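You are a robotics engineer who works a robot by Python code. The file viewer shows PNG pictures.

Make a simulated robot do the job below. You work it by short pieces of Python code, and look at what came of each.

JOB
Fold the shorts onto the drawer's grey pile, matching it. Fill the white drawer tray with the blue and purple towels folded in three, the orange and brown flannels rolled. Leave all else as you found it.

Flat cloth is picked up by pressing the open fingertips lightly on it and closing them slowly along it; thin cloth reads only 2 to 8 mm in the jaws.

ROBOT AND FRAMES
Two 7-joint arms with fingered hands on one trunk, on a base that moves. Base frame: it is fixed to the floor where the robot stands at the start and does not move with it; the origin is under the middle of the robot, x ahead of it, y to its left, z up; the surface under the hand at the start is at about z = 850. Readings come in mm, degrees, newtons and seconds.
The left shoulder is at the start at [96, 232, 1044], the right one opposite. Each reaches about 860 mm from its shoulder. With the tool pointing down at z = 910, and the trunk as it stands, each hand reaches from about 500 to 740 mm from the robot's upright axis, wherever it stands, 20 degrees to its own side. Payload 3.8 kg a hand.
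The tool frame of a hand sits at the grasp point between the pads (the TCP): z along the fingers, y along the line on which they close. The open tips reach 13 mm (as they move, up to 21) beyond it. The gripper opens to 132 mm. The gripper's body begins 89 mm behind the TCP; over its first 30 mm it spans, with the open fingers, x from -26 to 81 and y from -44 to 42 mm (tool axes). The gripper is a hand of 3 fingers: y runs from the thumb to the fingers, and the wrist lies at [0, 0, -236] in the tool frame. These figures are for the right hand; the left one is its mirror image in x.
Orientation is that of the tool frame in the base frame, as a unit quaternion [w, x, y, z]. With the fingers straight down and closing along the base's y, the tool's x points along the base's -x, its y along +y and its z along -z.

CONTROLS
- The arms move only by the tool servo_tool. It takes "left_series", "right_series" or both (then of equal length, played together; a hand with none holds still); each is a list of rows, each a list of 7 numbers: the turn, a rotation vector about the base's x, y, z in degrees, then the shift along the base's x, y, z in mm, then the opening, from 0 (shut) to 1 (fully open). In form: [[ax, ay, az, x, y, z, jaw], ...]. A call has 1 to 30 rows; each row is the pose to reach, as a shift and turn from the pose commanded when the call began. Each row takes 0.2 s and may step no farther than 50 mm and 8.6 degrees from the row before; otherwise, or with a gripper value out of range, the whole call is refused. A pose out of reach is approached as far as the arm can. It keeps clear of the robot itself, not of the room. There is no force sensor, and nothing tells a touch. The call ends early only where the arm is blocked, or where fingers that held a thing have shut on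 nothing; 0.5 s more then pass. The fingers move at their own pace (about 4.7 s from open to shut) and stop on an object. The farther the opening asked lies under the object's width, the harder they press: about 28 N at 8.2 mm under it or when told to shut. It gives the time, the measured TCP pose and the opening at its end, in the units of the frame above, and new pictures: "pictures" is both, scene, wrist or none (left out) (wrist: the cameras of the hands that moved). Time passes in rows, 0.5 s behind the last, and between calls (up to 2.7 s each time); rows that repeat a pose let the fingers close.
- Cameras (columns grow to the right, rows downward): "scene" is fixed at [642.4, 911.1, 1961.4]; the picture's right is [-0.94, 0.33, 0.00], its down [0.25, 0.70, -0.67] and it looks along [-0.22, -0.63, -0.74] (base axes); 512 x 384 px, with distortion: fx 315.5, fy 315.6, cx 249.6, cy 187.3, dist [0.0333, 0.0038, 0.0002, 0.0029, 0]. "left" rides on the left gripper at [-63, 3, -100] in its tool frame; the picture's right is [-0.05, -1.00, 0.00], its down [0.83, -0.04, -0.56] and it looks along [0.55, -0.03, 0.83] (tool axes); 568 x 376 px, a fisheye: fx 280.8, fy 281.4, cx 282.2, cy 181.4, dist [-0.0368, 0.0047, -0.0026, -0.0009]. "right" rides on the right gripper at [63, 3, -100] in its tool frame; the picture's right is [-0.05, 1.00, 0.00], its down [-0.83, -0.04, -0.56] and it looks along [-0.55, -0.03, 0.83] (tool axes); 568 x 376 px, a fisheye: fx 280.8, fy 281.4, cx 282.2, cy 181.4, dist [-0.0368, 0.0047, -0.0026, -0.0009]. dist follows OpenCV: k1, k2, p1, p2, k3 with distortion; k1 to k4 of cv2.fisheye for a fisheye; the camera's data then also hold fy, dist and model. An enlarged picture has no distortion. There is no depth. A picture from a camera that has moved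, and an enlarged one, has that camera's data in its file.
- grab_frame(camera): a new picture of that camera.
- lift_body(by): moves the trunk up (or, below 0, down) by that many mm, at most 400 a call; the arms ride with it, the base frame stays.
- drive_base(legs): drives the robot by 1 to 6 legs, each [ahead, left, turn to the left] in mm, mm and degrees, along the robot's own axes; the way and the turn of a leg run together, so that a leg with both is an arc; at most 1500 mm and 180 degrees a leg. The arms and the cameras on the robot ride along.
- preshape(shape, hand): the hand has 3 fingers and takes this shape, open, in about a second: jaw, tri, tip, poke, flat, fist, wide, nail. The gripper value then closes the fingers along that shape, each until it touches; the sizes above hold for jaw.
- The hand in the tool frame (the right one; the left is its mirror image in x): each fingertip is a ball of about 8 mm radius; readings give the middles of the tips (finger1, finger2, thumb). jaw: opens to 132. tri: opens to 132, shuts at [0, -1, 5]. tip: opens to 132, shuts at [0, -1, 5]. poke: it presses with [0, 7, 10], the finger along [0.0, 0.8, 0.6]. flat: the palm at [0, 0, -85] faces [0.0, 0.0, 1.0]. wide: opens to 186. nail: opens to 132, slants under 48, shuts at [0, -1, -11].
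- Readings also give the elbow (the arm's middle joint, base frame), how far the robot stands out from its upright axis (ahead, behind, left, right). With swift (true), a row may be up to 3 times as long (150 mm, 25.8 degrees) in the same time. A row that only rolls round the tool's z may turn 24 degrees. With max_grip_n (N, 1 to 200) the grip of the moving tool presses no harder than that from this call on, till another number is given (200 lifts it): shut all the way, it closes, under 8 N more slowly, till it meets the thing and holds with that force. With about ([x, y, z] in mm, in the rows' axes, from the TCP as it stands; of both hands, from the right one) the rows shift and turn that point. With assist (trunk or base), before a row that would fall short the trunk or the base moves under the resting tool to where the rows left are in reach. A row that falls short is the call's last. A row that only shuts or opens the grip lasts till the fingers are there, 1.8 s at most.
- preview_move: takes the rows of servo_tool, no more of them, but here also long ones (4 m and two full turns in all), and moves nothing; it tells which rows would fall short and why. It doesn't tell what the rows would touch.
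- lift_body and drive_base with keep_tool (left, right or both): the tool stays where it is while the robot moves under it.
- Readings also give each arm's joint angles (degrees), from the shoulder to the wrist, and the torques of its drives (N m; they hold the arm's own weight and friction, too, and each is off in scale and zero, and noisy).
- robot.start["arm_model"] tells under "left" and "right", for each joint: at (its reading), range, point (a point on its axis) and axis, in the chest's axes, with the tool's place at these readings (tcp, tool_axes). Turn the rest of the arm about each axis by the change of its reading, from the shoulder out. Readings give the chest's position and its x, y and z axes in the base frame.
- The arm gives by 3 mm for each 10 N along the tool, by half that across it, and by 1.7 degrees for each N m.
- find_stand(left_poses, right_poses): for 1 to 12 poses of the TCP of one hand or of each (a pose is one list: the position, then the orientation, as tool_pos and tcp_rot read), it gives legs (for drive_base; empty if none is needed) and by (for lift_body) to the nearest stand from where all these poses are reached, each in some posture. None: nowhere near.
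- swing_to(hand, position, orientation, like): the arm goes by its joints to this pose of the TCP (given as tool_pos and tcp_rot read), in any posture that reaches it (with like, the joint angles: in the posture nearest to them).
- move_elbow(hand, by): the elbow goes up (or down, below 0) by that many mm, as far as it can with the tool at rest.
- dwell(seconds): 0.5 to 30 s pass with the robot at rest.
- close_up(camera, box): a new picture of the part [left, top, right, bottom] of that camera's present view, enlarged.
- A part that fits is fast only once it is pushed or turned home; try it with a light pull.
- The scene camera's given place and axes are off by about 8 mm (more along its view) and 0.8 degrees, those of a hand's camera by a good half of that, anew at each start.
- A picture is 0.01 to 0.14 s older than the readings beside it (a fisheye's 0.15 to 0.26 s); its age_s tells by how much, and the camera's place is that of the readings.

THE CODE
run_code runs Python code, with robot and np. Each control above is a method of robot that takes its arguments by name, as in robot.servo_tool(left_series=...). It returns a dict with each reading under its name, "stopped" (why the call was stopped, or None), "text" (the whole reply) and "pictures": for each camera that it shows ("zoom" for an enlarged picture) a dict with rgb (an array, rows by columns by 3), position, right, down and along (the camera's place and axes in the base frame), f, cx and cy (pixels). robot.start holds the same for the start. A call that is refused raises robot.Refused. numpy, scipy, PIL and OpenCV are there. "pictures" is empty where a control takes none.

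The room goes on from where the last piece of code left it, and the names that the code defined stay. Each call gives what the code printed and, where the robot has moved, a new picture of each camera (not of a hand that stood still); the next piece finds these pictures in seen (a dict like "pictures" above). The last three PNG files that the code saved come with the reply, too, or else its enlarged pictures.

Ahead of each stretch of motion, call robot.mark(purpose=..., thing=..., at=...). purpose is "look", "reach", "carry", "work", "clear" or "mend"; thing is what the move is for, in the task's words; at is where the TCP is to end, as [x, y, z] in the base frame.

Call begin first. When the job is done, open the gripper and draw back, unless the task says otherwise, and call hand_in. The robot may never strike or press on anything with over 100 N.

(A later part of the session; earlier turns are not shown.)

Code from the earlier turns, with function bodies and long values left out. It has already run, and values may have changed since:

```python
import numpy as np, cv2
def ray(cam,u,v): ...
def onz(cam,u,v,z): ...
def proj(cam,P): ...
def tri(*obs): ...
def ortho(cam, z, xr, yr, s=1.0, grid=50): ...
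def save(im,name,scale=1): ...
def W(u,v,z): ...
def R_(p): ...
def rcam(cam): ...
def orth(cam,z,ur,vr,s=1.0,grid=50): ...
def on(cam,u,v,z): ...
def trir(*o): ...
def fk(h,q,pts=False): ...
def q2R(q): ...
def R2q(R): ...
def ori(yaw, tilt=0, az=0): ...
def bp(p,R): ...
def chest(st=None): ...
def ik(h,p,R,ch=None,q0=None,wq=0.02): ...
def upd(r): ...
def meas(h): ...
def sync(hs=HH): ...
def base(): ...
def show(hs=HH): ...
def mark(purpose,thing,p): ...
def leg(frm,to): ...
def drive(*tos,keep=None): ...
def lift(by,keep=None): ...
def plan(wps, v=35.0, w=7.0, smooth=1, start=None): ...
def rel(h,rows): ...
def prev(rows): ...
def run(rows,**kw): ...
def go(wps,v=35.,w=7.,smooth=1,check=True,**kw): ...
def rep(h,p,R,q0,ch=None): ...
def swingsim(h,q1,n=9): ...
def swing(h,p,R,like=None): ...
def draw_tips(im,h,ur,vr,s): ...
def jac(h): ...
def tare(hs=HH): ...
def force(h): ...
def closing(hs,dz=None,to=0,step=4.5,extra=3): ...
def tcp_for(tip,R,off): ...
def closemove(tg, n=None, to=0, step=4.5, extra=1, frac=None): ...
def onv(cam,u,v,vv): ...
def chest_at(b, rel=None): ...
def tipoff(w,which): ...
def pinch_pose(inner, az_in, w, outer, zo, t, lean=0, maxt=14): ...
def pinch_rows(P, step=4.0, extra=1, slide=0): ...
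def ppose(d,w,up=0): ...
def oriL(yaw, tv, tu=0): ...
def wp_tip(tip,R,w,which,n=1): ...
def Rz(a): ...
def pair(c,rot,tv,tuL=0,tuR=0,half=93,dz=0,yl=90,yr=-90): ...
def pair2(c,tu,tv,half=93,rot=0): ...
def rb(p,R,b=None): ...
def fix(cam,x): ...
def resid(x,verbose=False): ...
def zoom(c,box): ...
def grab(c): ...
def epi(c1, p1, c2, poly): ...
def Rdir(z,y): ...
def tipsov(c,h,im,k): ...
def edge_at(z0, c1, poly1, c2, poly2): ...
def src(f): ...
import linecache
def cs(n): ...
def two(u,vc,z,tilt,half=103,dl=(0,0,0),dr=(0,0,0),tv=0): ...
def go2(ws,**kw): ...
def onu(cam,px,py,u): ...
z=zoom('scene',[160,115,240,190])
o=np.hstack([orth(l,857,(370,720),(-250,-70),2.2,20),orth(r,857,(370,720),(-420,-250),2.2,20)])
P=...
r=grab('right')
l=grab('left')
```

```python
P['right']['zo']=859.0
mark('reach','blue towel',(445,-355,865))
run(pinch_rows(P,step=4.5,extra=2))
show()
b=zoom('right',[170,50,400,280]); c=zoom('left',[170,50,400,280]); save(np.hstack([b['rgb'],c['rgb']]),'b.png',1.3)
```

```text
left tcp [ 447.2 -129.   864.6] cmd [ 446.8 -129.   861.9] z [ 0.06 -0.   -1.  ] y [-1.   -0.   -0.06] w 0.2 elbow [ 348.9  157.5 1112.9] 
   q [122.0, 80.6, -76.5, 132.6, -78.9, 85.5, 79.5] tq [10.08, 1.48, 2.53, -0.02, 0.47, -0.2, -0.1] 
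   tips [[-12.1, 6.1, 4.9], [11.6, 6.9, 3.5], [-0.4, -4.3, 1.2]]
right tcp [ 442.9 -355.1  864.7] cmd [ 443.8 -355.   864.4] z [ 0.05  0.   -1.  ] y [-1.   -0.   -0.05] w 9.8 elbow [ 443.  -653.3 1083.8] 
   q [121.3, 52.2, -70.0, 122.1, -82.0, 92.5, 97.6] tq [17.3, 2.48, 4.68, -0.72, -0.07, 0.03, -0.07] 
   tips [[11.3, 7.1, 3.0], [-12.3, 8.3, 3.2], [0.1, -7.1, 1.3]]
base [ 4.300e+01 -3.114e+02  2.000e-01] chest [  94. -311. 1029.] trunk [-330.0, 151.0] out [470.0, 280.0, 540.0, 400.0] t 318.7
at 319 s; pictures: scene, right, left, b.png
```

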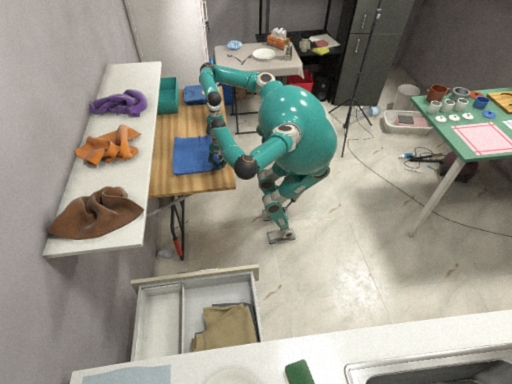

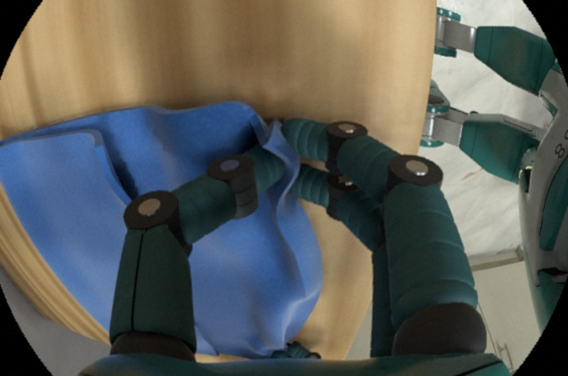

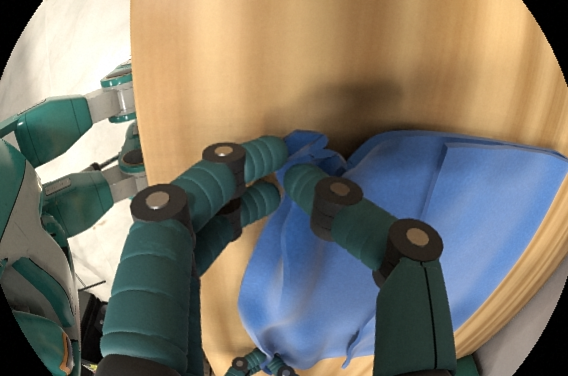

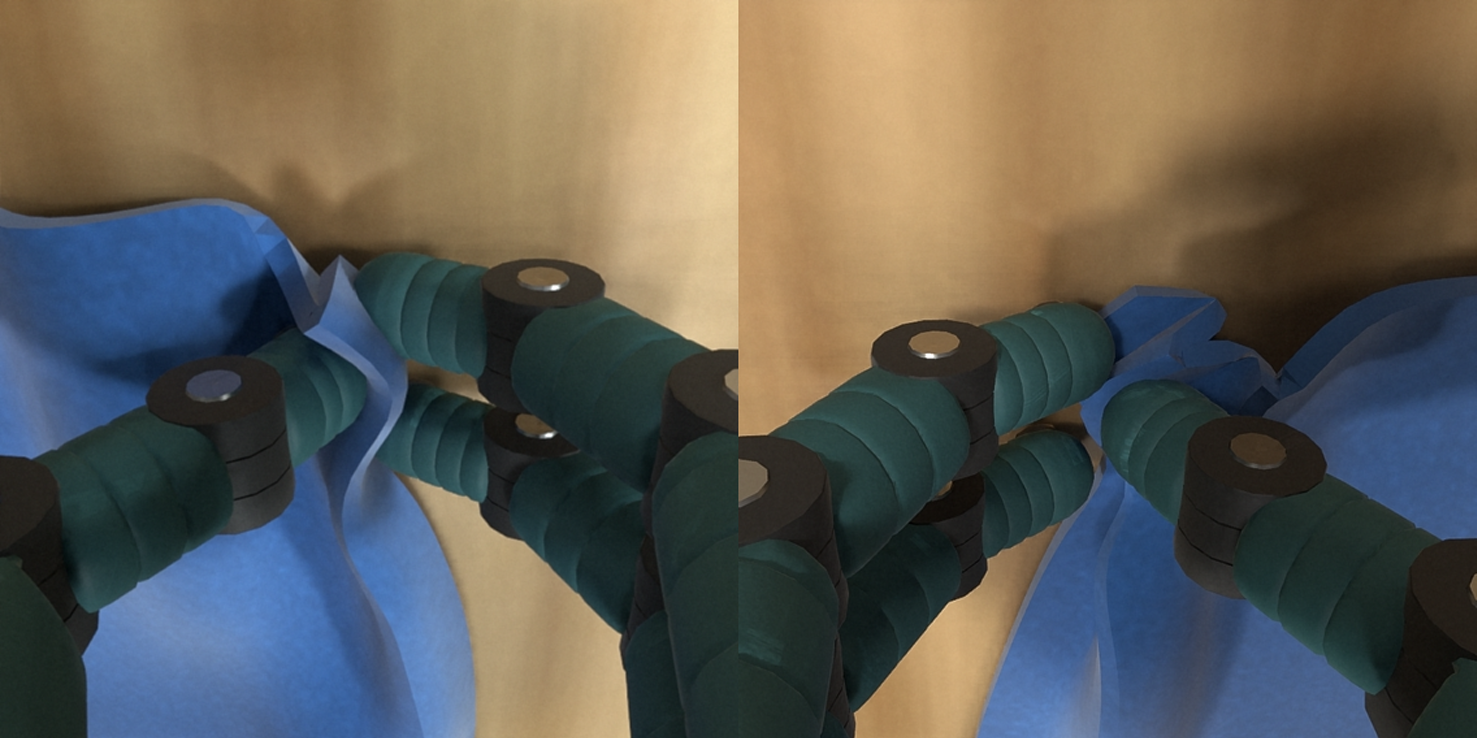

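```python
mark('work','blue towel',(460,-355,905))
r=go2([two(450,-242,885,5,half=113),two(462,-242,908,8,half=113)],v=12)
show()
b=zoom('right',[150,30,420,300]); c=zoom('left',[150,30,420,300]); save(np.hstack([b['rgb'],c['rgb']]),'b.png',1.3)
z=zoom('scene',[160,115,240,190]); save(z['rgb'],'z.png',2)
```

```text
5 rows: every row is in reach
left tcp [ 461.6 -128.2  907.9] cmd [ 462. -129.  908.] z [ 0.14  0.   -0.99] y [-0.99  0.   -0.14] w 0.0 elbow [ 341.7  157.3 1133. ] 
   q [127.6, 81.6, -75.0, 131.3, -77.1, 88.2, 78.6] tq [13.01, 1.69, 4.84, -1.03, -0.03, -0.24, 0.03] 
   tips [[-12.7, -0.4, 2.0], [12.2, -3.1, 1.0], [-1.0, 4.5, -0.8]]
right tcp [ 461.4 -355.1  908.6] cmd [ 462. -355.  908.] z [ 0.14  0.   -0.99] y [-0.99 -0.   -0.14] w 9.8 elbow [ 436.9 -653.1 1113. ] 
   q [126.2, 53.3, -68.2, 120.6, -81.1, 94.8, 96.4] tq [16.8, 1.69, 4.83, -1.23, -0.08, 0.04, 0.01] 
   tips [[11.3, 7.1, 3.0], [-12.3, 8.3, 3.2], [0.1, -7.1, 1.3]]
base [ 4.290e+01 -3.115e+02  3.000e-01] chest [  94. -312. 1030.] trunk [-330.0, 151.0] out [470.0, 280.0, 530.0, 400.0] t 320.2
at 320 s; pictures: scene, right, left, b.png, z.png
```

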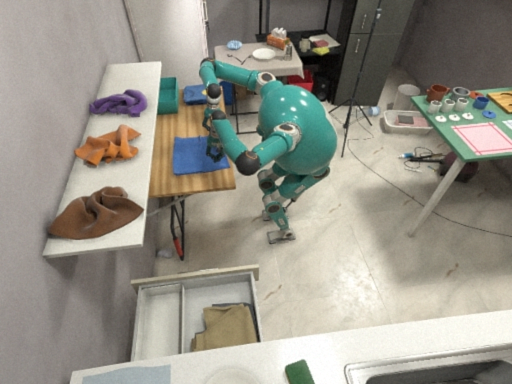

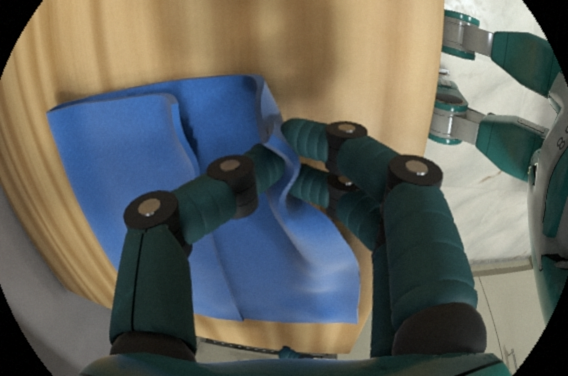

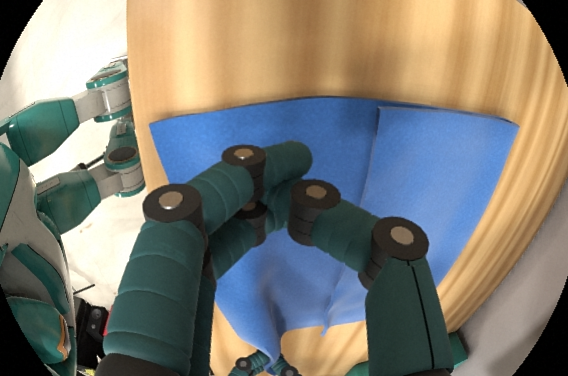

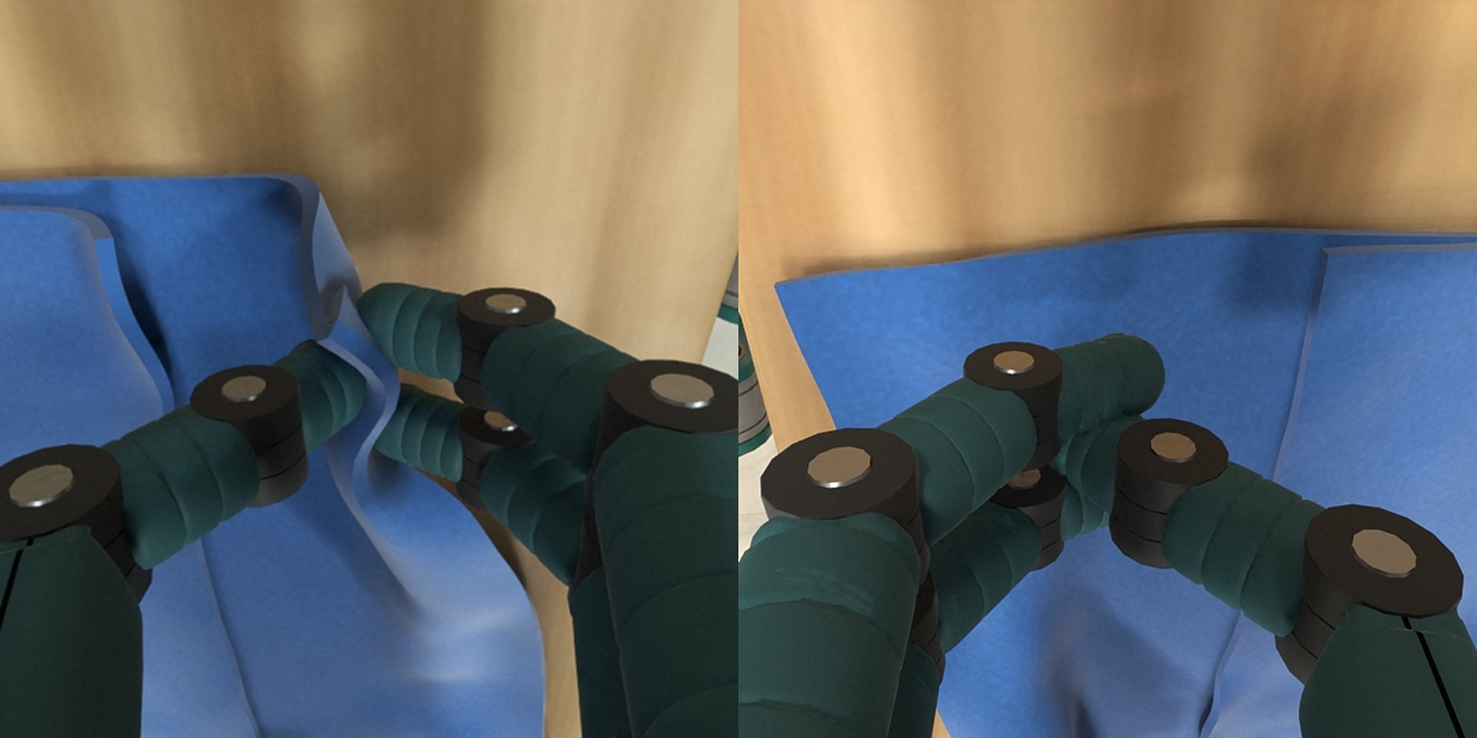

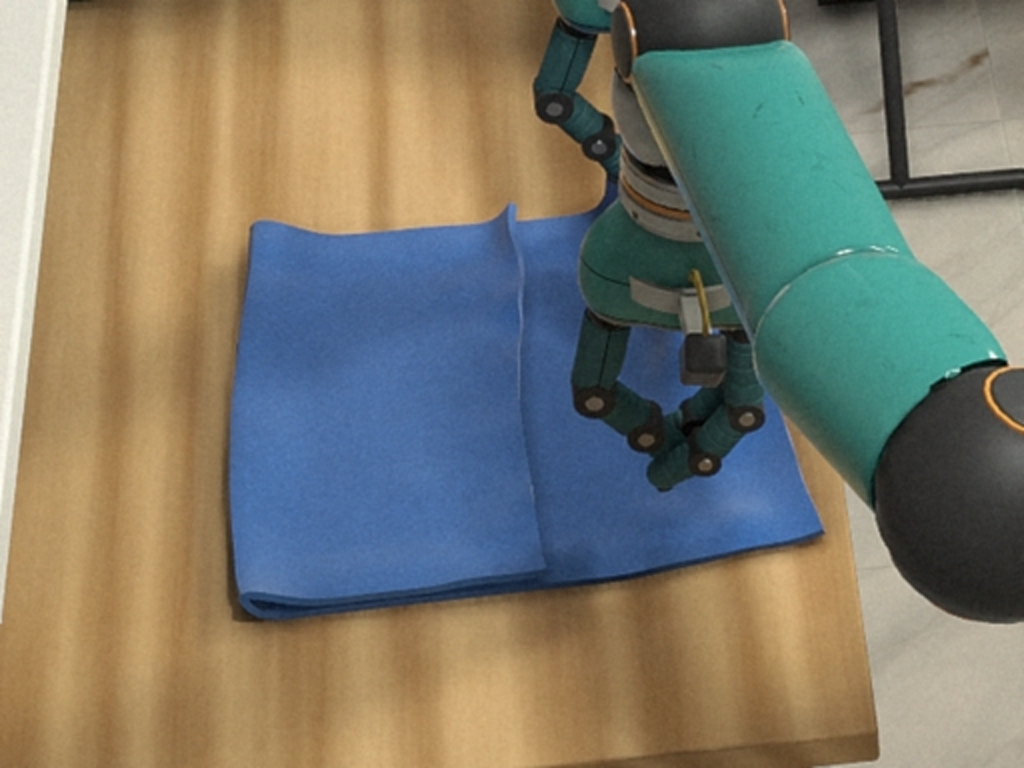

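```python
l=grab('left'); r=grab('right')
o=np.hstack([orth(l,855,(350,700),(-250,-70),2.2,20),orth(r,855,(350,700),(-420,-100),2.2,20)]); save(o,'o.png',1)
print(on(l,150,123,856),on(l,165,165,855),on(l,128,110,850),on(l,132,170,850))
print(on(z,823/2,531/2,856),on(z,775/2,400/2,855),on(z,850/2,540/2,850))
```

```text
[ 389.1 -116.   856. ] [ 394.2 -144.9  855. ] [ 373.5 -108.8  850. ] [ 368.  -150.5  850. ]
[ 391.5 -120.3  856. ] [ 405.3 -218.9  855. ] [ 378.7 -118.3  850. ]
at 320 s; pictures: o.png
```

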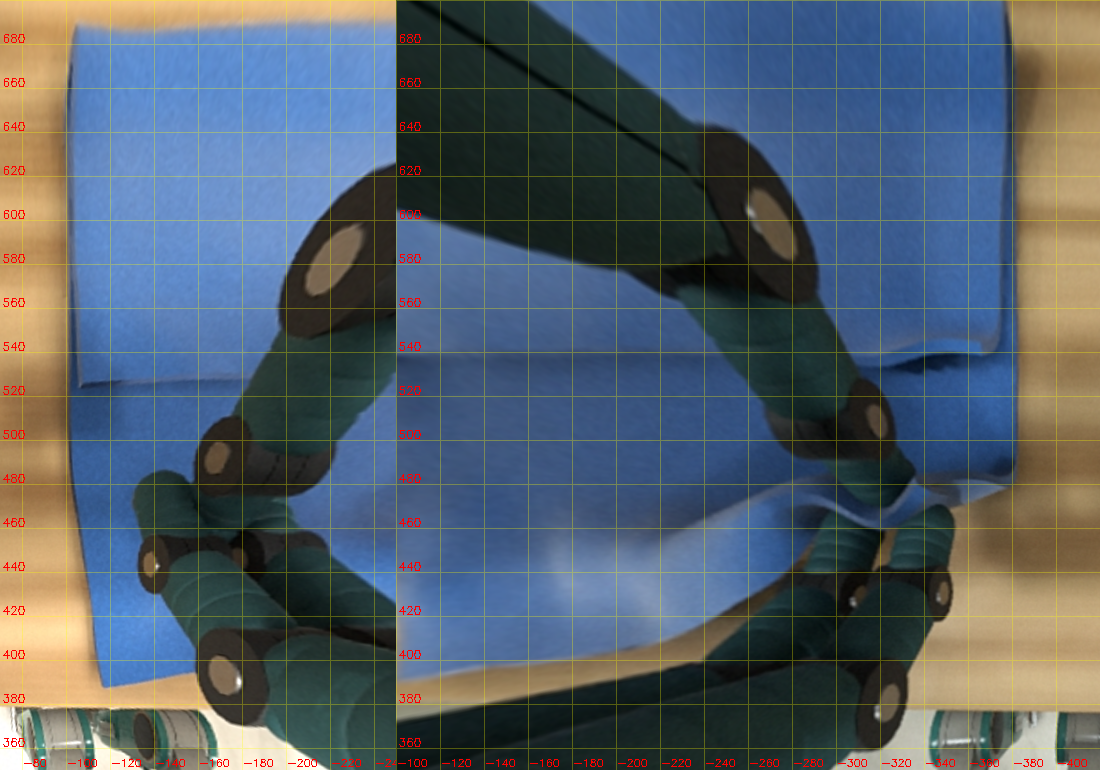

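```python
P={'left':dict(inner=(449,-139),az_in=7,outer='thumb',zo=857.0,t=3,lean=0,slide=0.0,wend=6,maxt=4)}
mark('mend','blue towel',(416,-143,863))
go({'left':[((445,-134,905),ori(120,5,0),40),((428,-140,897),ori(62,2,0),50),ppose(P['left'],50,25)]},v=20,w=16,swift=True)
go({'left':[ppose(P['left'],50,0)+(4,)]},v=10)
show(['left'])
l=grab('left'); save(l['rgb'],'r.png',1.5)
```

```text
12 rows: every row is in reach
4 rows: every row is in reach
left tcp [ 416.2 -142.5  864.3] cmd [ 416.1 -143.   862.5] z [ 0.04  0.01 -1.  ] y [0.99 0.12 0.05] w 50.0 elbow [ 362.3  150.9 1093. ] 
   q [115.6, 77.4, -66.5, 137.3, -78.1, 90.4, -85.8] tq [10.94, 3.51, 3.02, -0.13, 0.12, -0.31, -0.13] 
   tips [[-11.6, 33.3, 5.9], [12.1, 32.4, 5.2], [-0.3, -33.8, 4.1]]
base [ 4.300e+01 -3.114e+02  3.000e-01] chest [  94. -311. 1029.] trunk [-330.0, 151.0] out [470.0, 280.0, 520.0, 400.0] t 324.2
at 324 s; pictures: scene, left, r.png
```

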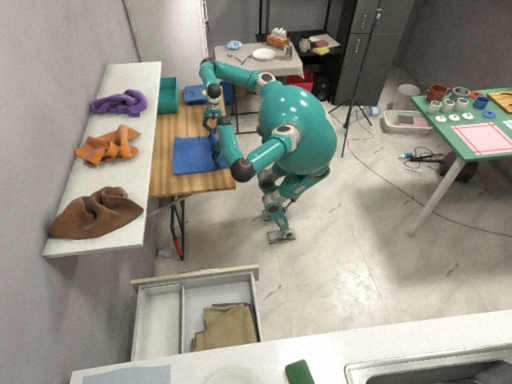

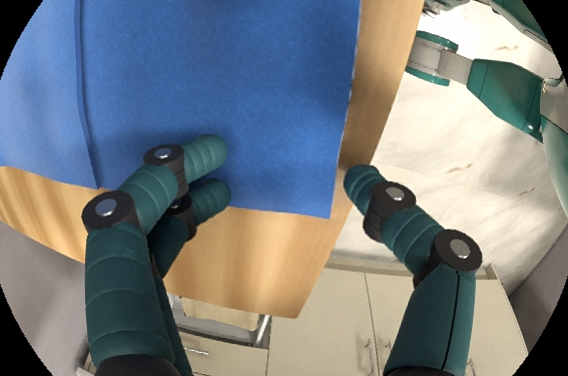

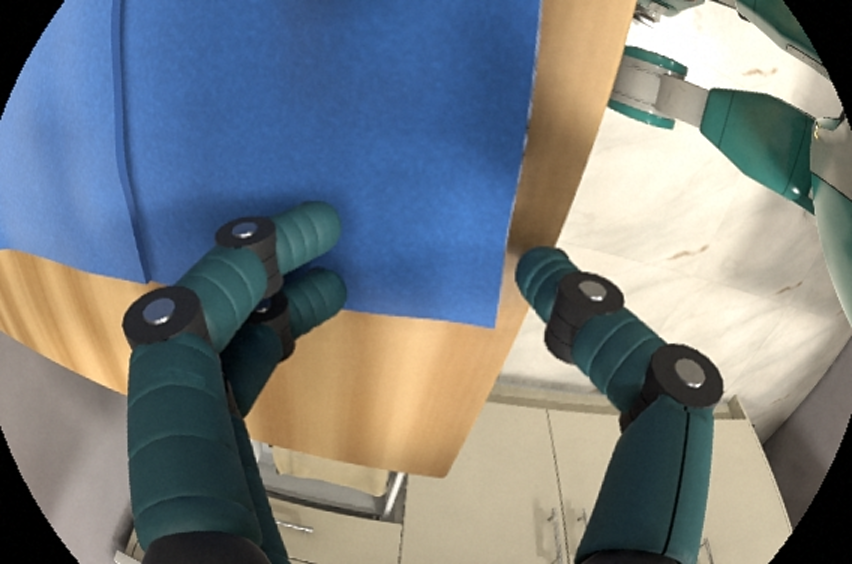

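```python
mark('mend','blue towel',(438,-140,863))
run(pinch_rows(P,step=4.5,extra=2))
show(['left'])
c=zoom('left',[170,70,400,300]); save(c['rgb'],'b.png',1.3)
```

```text
left tcp [ 436.4 -139.9  862.1] cmd [ 437.8 -140.4  861.8] z [ 0.07  0.   -1.  ] y [0.99 0.12 0.07] w 14.5 elbow [ 363.1  152.1 1089. ] 
   q [114.5, 77.3, -66.6, 134.4, -80.3, 90.4, -88.9] tq [12.55, 3.99, 4.17, -0.46, -0.19, -0.27, -0.08] 
   tips [[-11.6, 10.2, 2.1], [11.7, 8.7, 1.8], [-0.1, -9.5, 0.8]]
base [ 4.300e+01 -3.114e+02  3.000e-01] chest [  94. -312. 1028.] trunk [-330.0, 151.0] out [470.0, 280.0, 520.0, 400.0] t 327.0
at 327 s; pictures: scene, left, b.png
```

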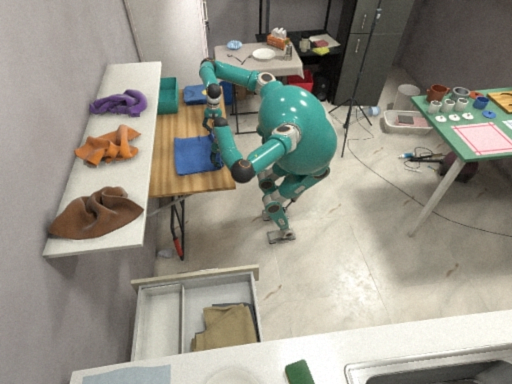

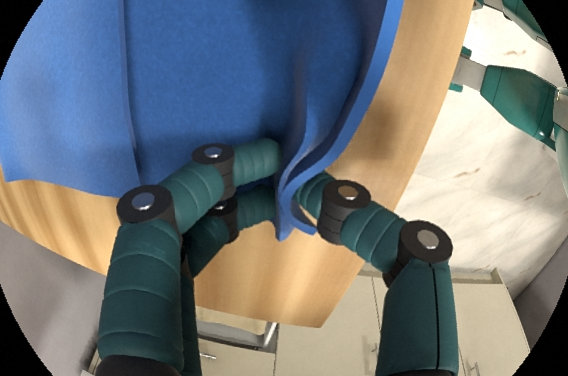

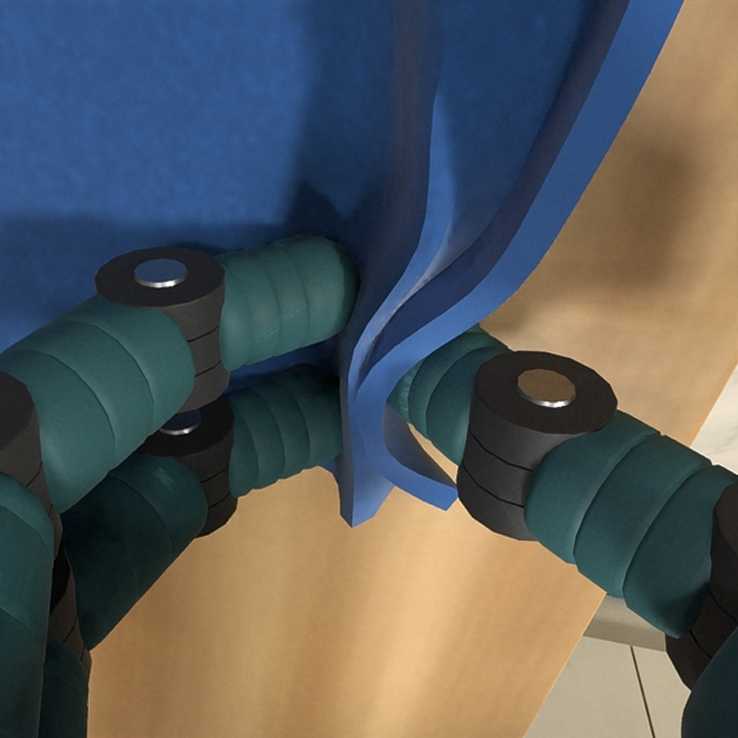

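```python
mark('work','blue towel',(600,-352,890))
def two2(u,z,tilt,vl=-132,vr=-352,dl=3,dr=-3,yl=0):
    return (np.array([u+dl,vl,z]),ori(yl,tilt,0),None),(np.array([u+dr,vr,z]),ori(180,tilt,0),None)
r=go2([((np.array([455,-136,895.]),ori(4,4,0),None),(np.array([466,-354,910.]),ori(180,7,0),None)),two2(485,922,5,vl=-134),two2(520,936,3),two2(555,934,0),two2(585,917,-3),two2(603,890,-5)],v=14)
show()
z=zoom('scene',[160,115,240,190]); save(z['rgb'],'z.png',2)
r=grab('right'); l=grab('left')
save(np.hstack([r['rgb'],l['rgb']]),'r.png',1.5)
save(orth(z,857,(450,730),(-450,-70),2,50),'o.png',1)
```

```text
19 rows: every row is in reach
left tcp [ 605.6 -131.9  889.1] cmd [ 606. -132.  890.] z [-0.09  0.   -1.  ] y [ 1.    0.   -0.09] w 10.5 elbow [ 419.5   80.3 1080. ] 
   q [116.9, 60.7, -68.7, 85.2, -79.8, 101.0, -127.8] tq [19.51, 6.23, 5.35, 0.36, 0.09, -0.33, -0.07] 
   tips [[-11.6, 10.2, 2.1], [11.9, 8.2, 2.3], [-0.6, -8.0, 0.3]]
right tcp [ 599.6 -351.7  890.2] cmd [ 600. -352.  890.] z [-0.09  0.   -1.  ] y [-1.   -0.    0.09] w 8.0 elbow [ 457.1 -599.4 1084. ] 
   q [122.7, 42.2, -70.9, 76.6, -79.8, 99.8, 62.8] tq [21.9, 3.24, 5.01, 0.03, 0.03, -0.05, 0.03] 
   tips [[11.3, 7.1, 3.0], [-12.3, 8.3, 3.2], [0.1, -7.1, 1.3]]
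base [ 4.290e+01 -3.115e+02  3.000e-01] chest [  93. -311. 1033.] trunk [-330.0, 151.0] out [640.0, 280.0, 460.0, 360.0] t 331.4
at 332 s; pictures: scene, right, left, z.png, r.png, o.png
```

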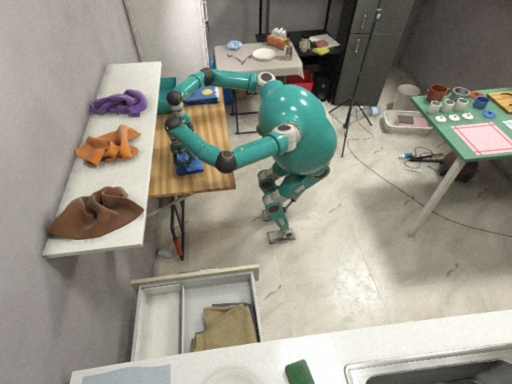

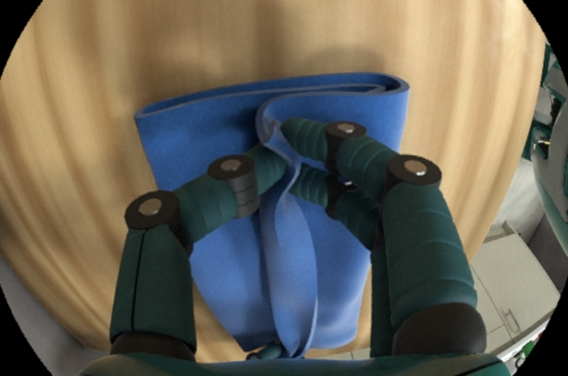

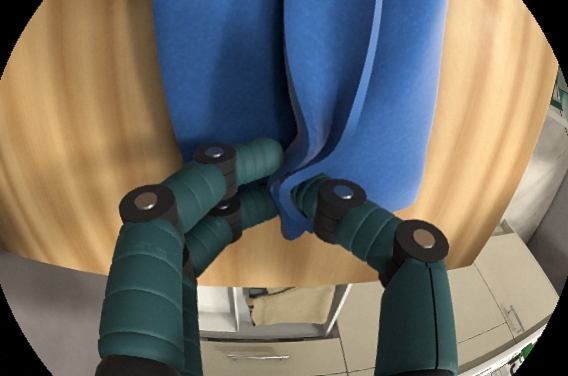

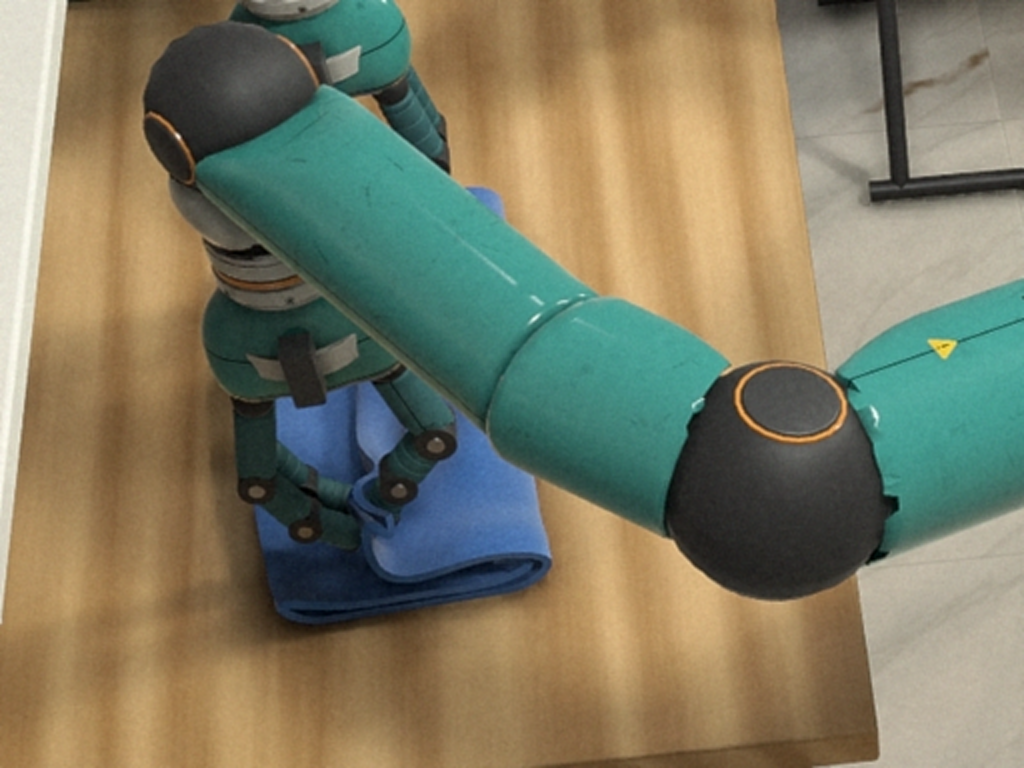

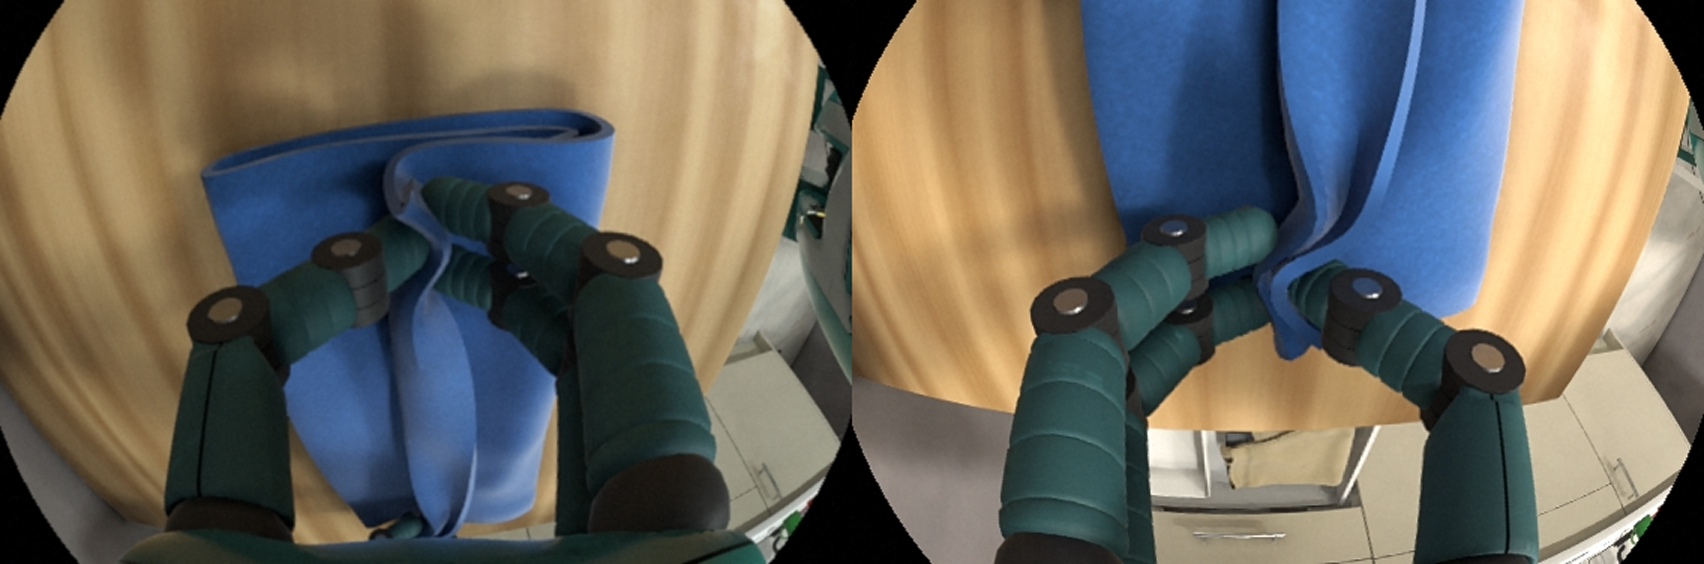

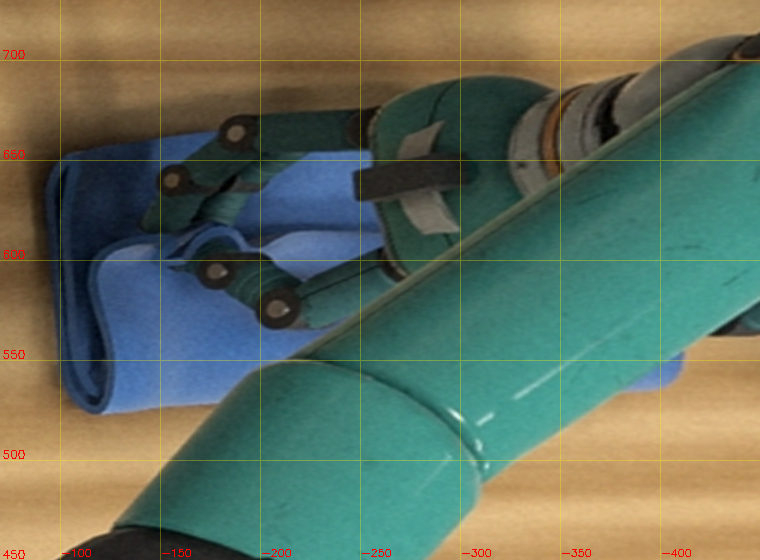

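```python
mark('clear','blue towel',(665,-352,915))
def ww(t,w,n=1): return tuple(x[:2]+(w,n) for x in t)
r=go2([ww(two2(612,890,-3),26,3),ww(two2(628,889,2),36,3),ww(two2(662,890,8),40,4),ww(two2(665,925,22),50,2)],v=14)
show()
z=zoom('scene',[160,115,240,190]); save(z['rgb'],'z.png',2)
r=grab('right'); l=grab('left')
save(np.hstack([r['rgb'],l['rgb']]),'r.png',1.5)
```

```text
13 rows: every row is in reach
left tcp [ 667.6 -131.   925. ] cmd [ 668. -132.  925.] z [ 0.37  0.   -0.93] y [0.93 0.   0.37] w 49.0 elbow [ 402.5  104.8 1092.2] 
   q [117.8, 66.3, -67.1, 97.0, -98.6, 87.5, -122.3] tq [18.02, 4.86, 5.75, -0.23, -0.1, -0.44, -0.17] 
   tips [[-11.4, 33.3, 4.6], [12.3, 32.7, 5.7], [-0.4, -34.0, 3.6]]
right tcp [ 662.3 -352.7  925.2] cmd [ 662. -352.  925.] z [ 0.38  0.   -0.93] y [-0.93 -0.   -0.38] w 48.0 elbow [ 448.3 -621.6 1107. ] 
   q [126.1, 47.3, -73.2, 89.0, -99.6, 88.5, 69.7] tq [20.44, 2.5, 5.22, -1.17, -0.36, -0.16, -0.13] 
   tips [[11.8, 32.8, 5.5], [-12.1, 32.2, 6.6], [-0.7, -33.8, 3.7]]
base [ 4.290e+01 -3.115e+02  3.000e-01] chest [  93. -312. 1033.] trunk [-330.0, 151.0] out [670.0, 280.0, 480.0, 370.0] t 335.1
at 335 s; pictures: scene, right, left, z.png, r.png
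```

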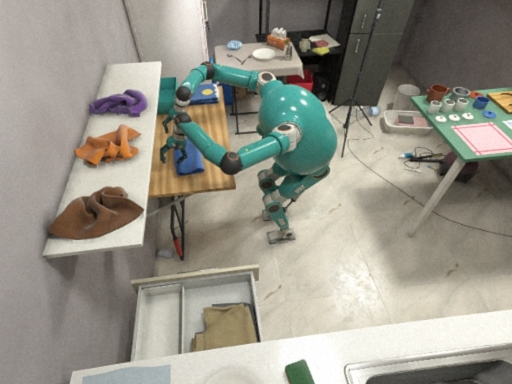

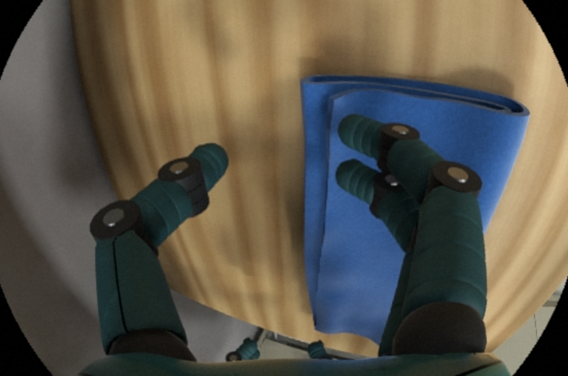

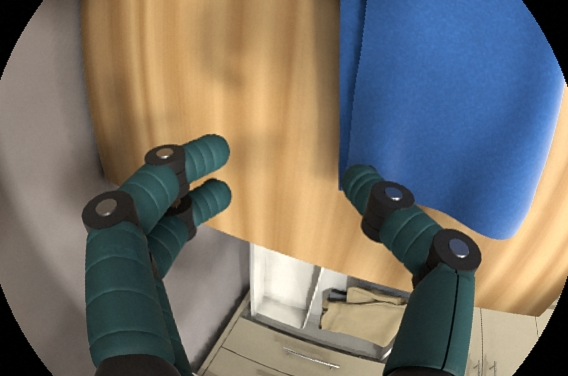

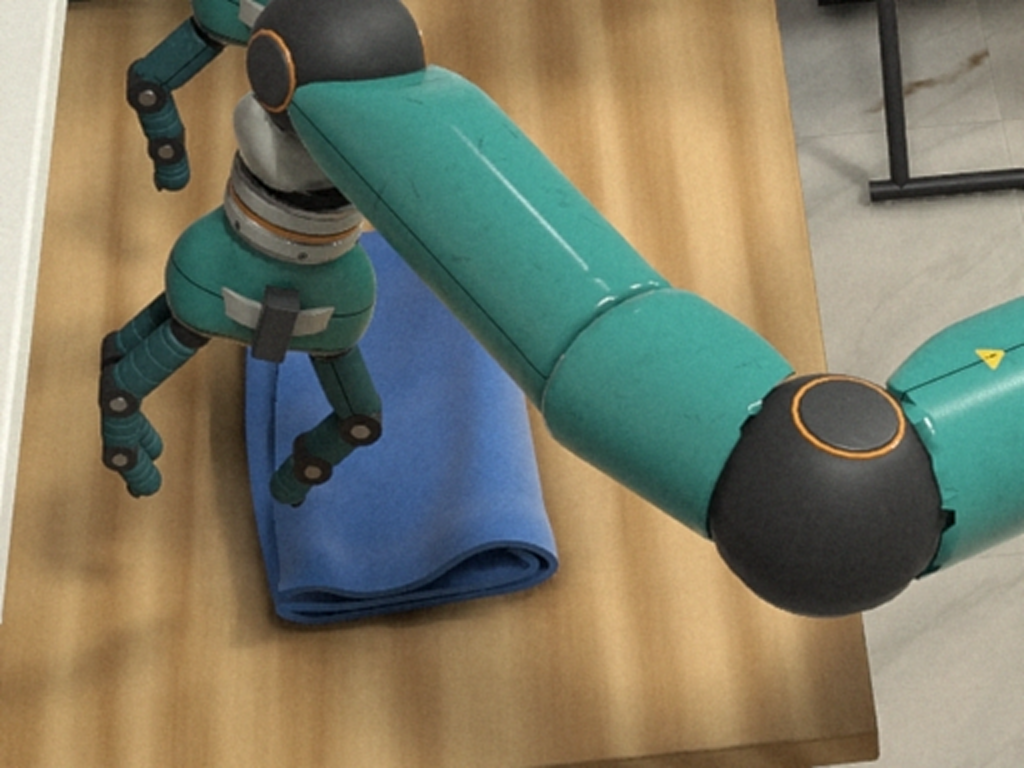

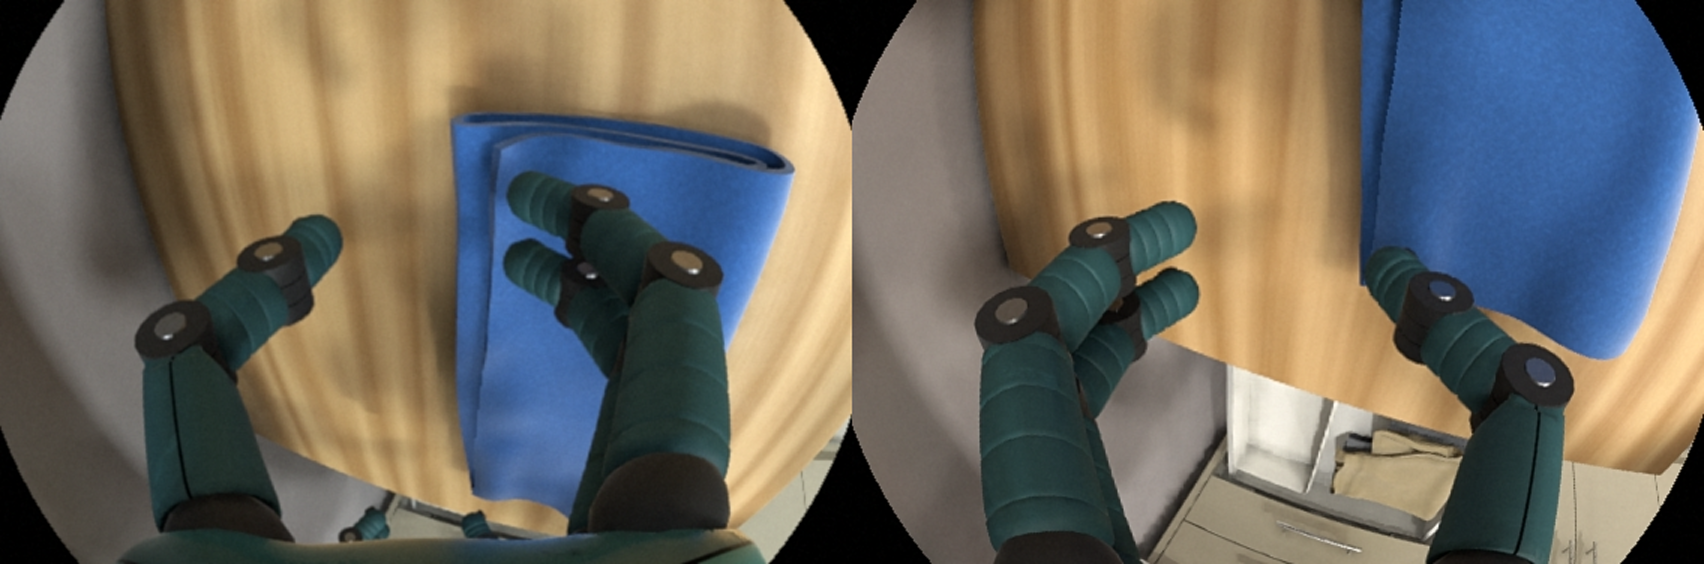

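```python
def fsrc(f):
    L=linecache.getlines(f.__code__.co_filename);i=f.__code__.co_firstlineno-1;out=[L[i]]
    for x in L[i+1:]:
        if x.startswith((' ','\t')): out.append(x)
        else: break
    print(''.join(out))
for f in [ik,rep,chest_at,chest,bp,force,tare,orth,ori,oriL,pair2]: fsrc(f)
s=grab('scene')
z=zoom('scene',[120,255,280,375]); save(z['rgb'],'z.png',2)
z2=zoom('scene',[235,140,335,250]); save(z2['rgb'],'z2.png',2)
c=zoom('left',[235,230,425,345]); save(c['rgb'],'c.png',1.6)
```

```text
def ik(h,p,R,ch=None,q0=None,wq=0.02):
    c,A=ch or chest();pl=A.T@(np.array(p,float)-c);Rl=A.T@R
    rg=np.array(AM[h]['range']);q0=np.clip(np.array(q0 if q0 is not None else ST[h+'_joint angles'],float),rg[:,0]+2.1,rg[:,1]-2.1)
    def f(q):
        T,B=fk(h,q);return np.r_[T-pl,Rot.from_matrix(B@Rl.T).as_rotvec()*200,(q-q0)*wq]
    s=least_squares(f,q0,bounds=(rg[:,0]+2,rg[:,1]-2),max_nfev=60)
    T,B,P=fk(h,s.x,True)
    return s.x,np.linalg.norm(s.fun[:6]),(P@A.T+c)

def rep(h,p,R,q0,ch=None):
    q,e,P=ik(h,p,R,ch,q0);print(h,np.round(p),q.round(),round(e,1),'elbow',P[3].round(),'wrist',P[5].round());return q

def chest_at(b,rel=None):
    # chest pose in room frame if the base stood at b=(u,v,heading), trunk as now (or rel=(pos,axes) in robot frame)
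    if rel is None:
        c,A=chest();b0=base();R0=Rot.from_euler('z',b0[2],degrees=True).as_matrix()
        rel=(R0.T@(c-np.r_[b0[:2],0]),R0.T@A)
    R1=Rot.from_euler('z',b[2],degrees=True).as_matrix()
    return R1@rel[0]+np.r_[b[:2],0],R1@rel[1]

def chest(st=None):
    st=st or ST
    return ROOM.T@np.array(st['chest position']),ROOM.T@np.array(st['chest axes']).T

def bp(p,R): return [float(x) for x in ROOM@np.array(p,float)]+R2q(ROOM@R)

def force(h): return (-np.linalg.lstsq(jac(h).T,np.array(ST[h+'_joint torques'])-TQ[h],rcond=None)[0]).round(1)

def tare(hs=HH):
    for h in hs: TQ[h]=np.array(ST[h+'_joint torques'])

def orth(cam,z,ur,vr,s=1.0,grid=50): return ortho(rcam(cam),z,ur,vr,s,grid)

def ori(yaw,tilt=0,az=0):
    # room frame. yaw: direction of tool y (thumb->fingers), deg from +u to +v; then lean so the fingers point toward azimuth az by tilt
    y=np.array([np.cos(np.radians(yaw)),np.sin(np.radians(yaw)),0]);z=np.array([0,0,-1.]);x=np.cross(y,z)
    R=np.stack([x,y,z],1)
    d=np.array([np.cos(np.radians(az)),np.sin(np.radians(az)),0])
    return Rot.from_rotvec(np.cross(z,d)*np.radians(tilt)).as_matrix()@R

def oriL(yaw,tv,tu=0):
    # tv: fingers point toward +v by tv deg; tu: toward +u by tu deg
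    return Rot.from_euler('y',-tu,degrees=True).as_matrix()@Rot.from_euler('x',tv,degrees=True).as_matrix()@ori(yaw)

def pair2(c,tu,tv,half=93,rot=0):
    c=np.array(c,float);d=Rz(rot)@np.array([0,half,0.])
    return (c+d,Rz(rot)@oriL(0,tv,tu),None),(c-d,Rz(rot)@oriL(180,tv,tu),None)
at 335 s; pictures: z.png, z2.png, c.png
```

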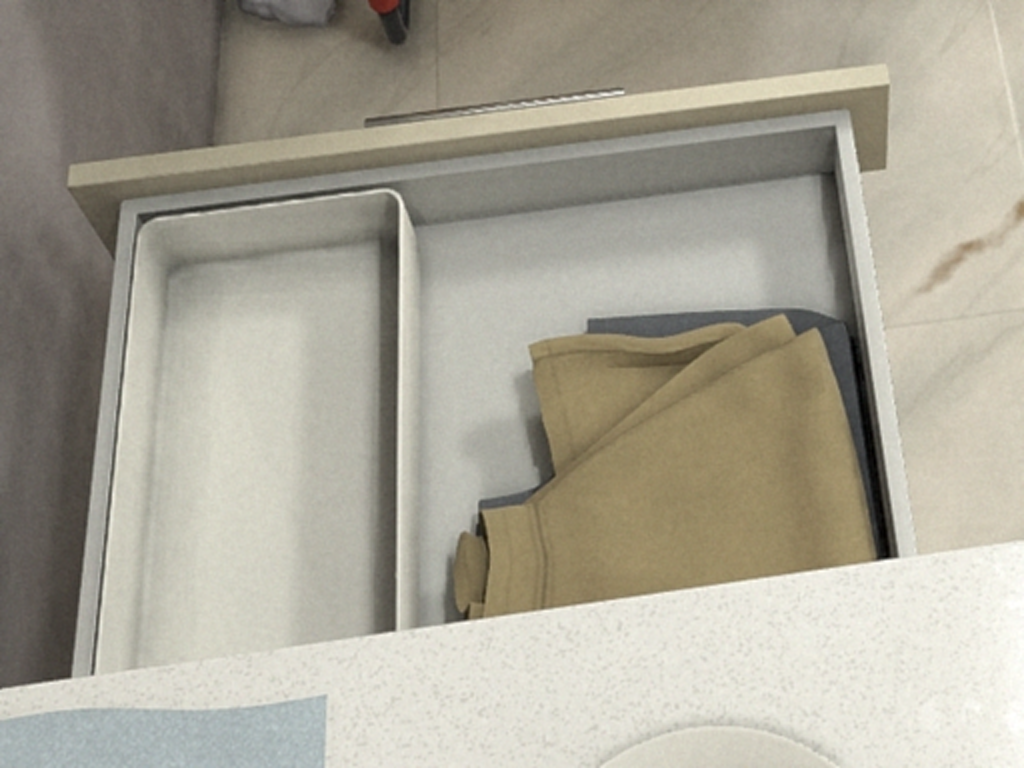

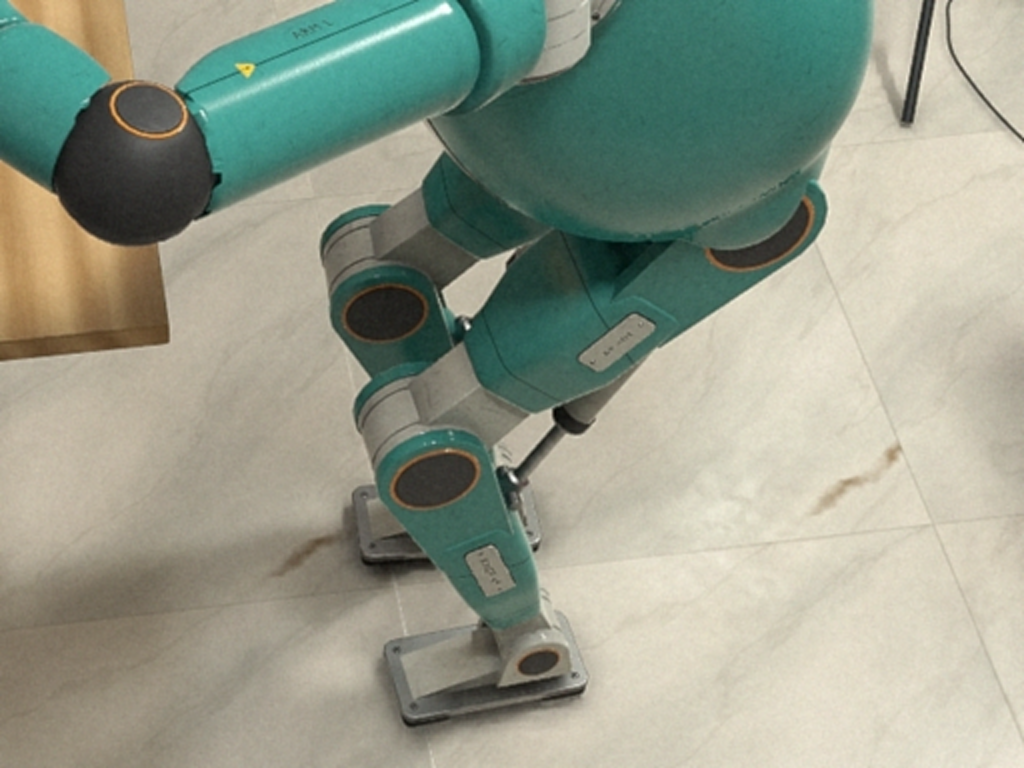

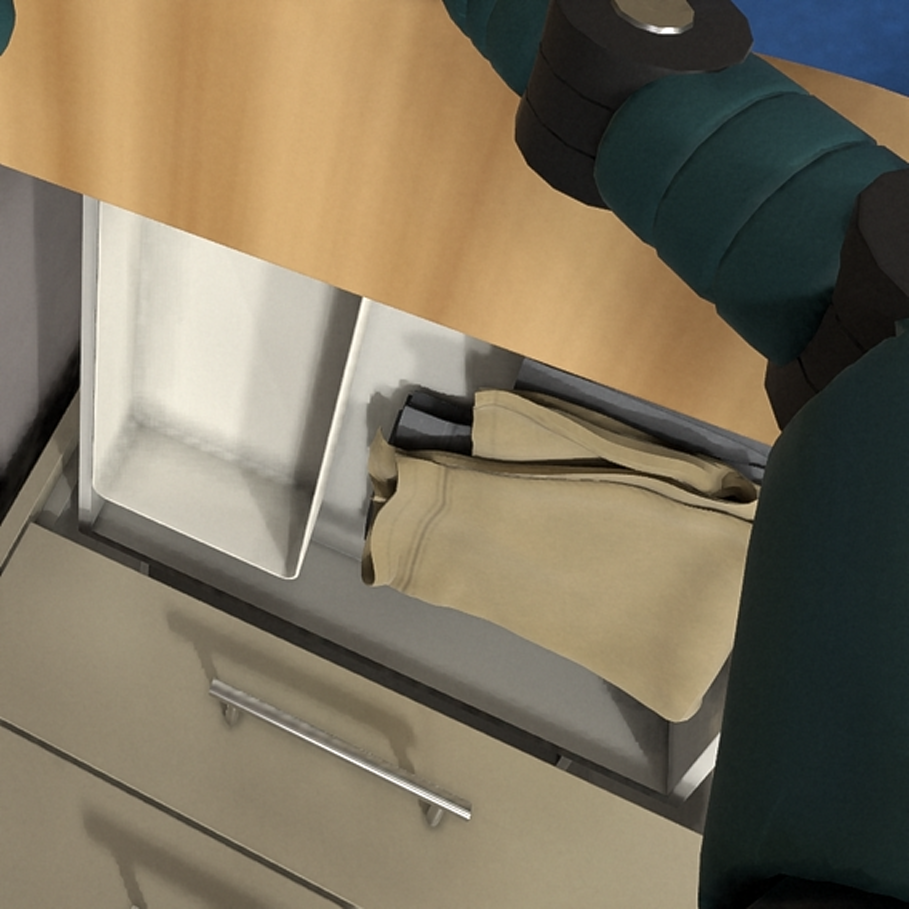

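```python
print('rim',[on(z,x/2,y/2,555) for x,y in [(142,220),(398,188),(397,628),(95,670)]])
print('floor',[on(z,x/2,y/2,480) for x,y in [(168,270),(382,240),(135,660),(382,625)]])
print('back rim',[on(c,x/1.6,y/1.6,555) for x,y in [(97,492),(297,579)]],'back floor',[on(c,x/1.6,y/1.6,480) for x,y in [(135,420),(293,485)]])
def onv(cam,px,py,v):
    a=on(cam,px,py,600);b=on(cam,px,py,200);f=(v-a[1])/(b[1]-a[1]);return a+(b-a)*f
print('knee',onv(z2,435/2,480/2,-311+150),onv(z2,356/2,415/2,-311+100),'toe',on(z2,403/2,720/2,10),on(z2,385/2,645/2,10),'heel',on(z2,587/2,685/2,10))
print(chest())
for tu in [20,30,40]:
  for vc in [490]:
    L=[bp((770,vc+85,495),oriL(90,0,tu)),bp((770,vc+85,620),oriL(90,0,tu))]
    Rr_=[bp((770,vc-85,495),oriL(-90,0,tu)),bp((770,vc-85,620),oriL(-90,0,tu))]
    f=robot.find_stand(left_poses=L,right_poses=Rr_)
    print(tu,f['text'][:400])
```

```text
rim [array([859.8, 310.4, 555. ]), array([677.1, 312.9, 555. ]), array([679.6, 609.7, 555. ]), array([866.2, 606.3, 555. ])]
floor [array([858.8, 315.9, 480. ]), array([700.7, 315.8, 480. ]), array([862.2, 582.5, 480. ]), array([701. , 585.1, 480. ])]
back rim [array([866., 725., 555.]), array([678.5, 721.2, 555. ])] back floor [array([864.3, 721.7, 480. ]), array([707. , 719.3, 480. ])]
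knee [ 137.14661852 -161.          420.61720289] [ 200.3885723 -211.         461.8872549] toe [ 143.7 -172.7   10. ] [ 145.2 -265.4   10. ] heel [ -52.9 -186.2   10. ]
(array([  93.25689594, -311.5014468 , 1032.6       ]), array([[ 0.86276893, -0.00261245,  0.50555129],
       [ 0.00232786,  1.0000022 ,  0.00128636],
       [-0.5056    ,  0.        ,  0.8628    ]]))
20 legs: [[150.0, 600.0, 0.0]]
by: -200.0
30 legs: [[150.0, 600.0, 0.0]]
by: -200.0
40 legs: [[150.0, 600.0, 0.0]]
by: -200.0
at 335 s; pictures: scene
```

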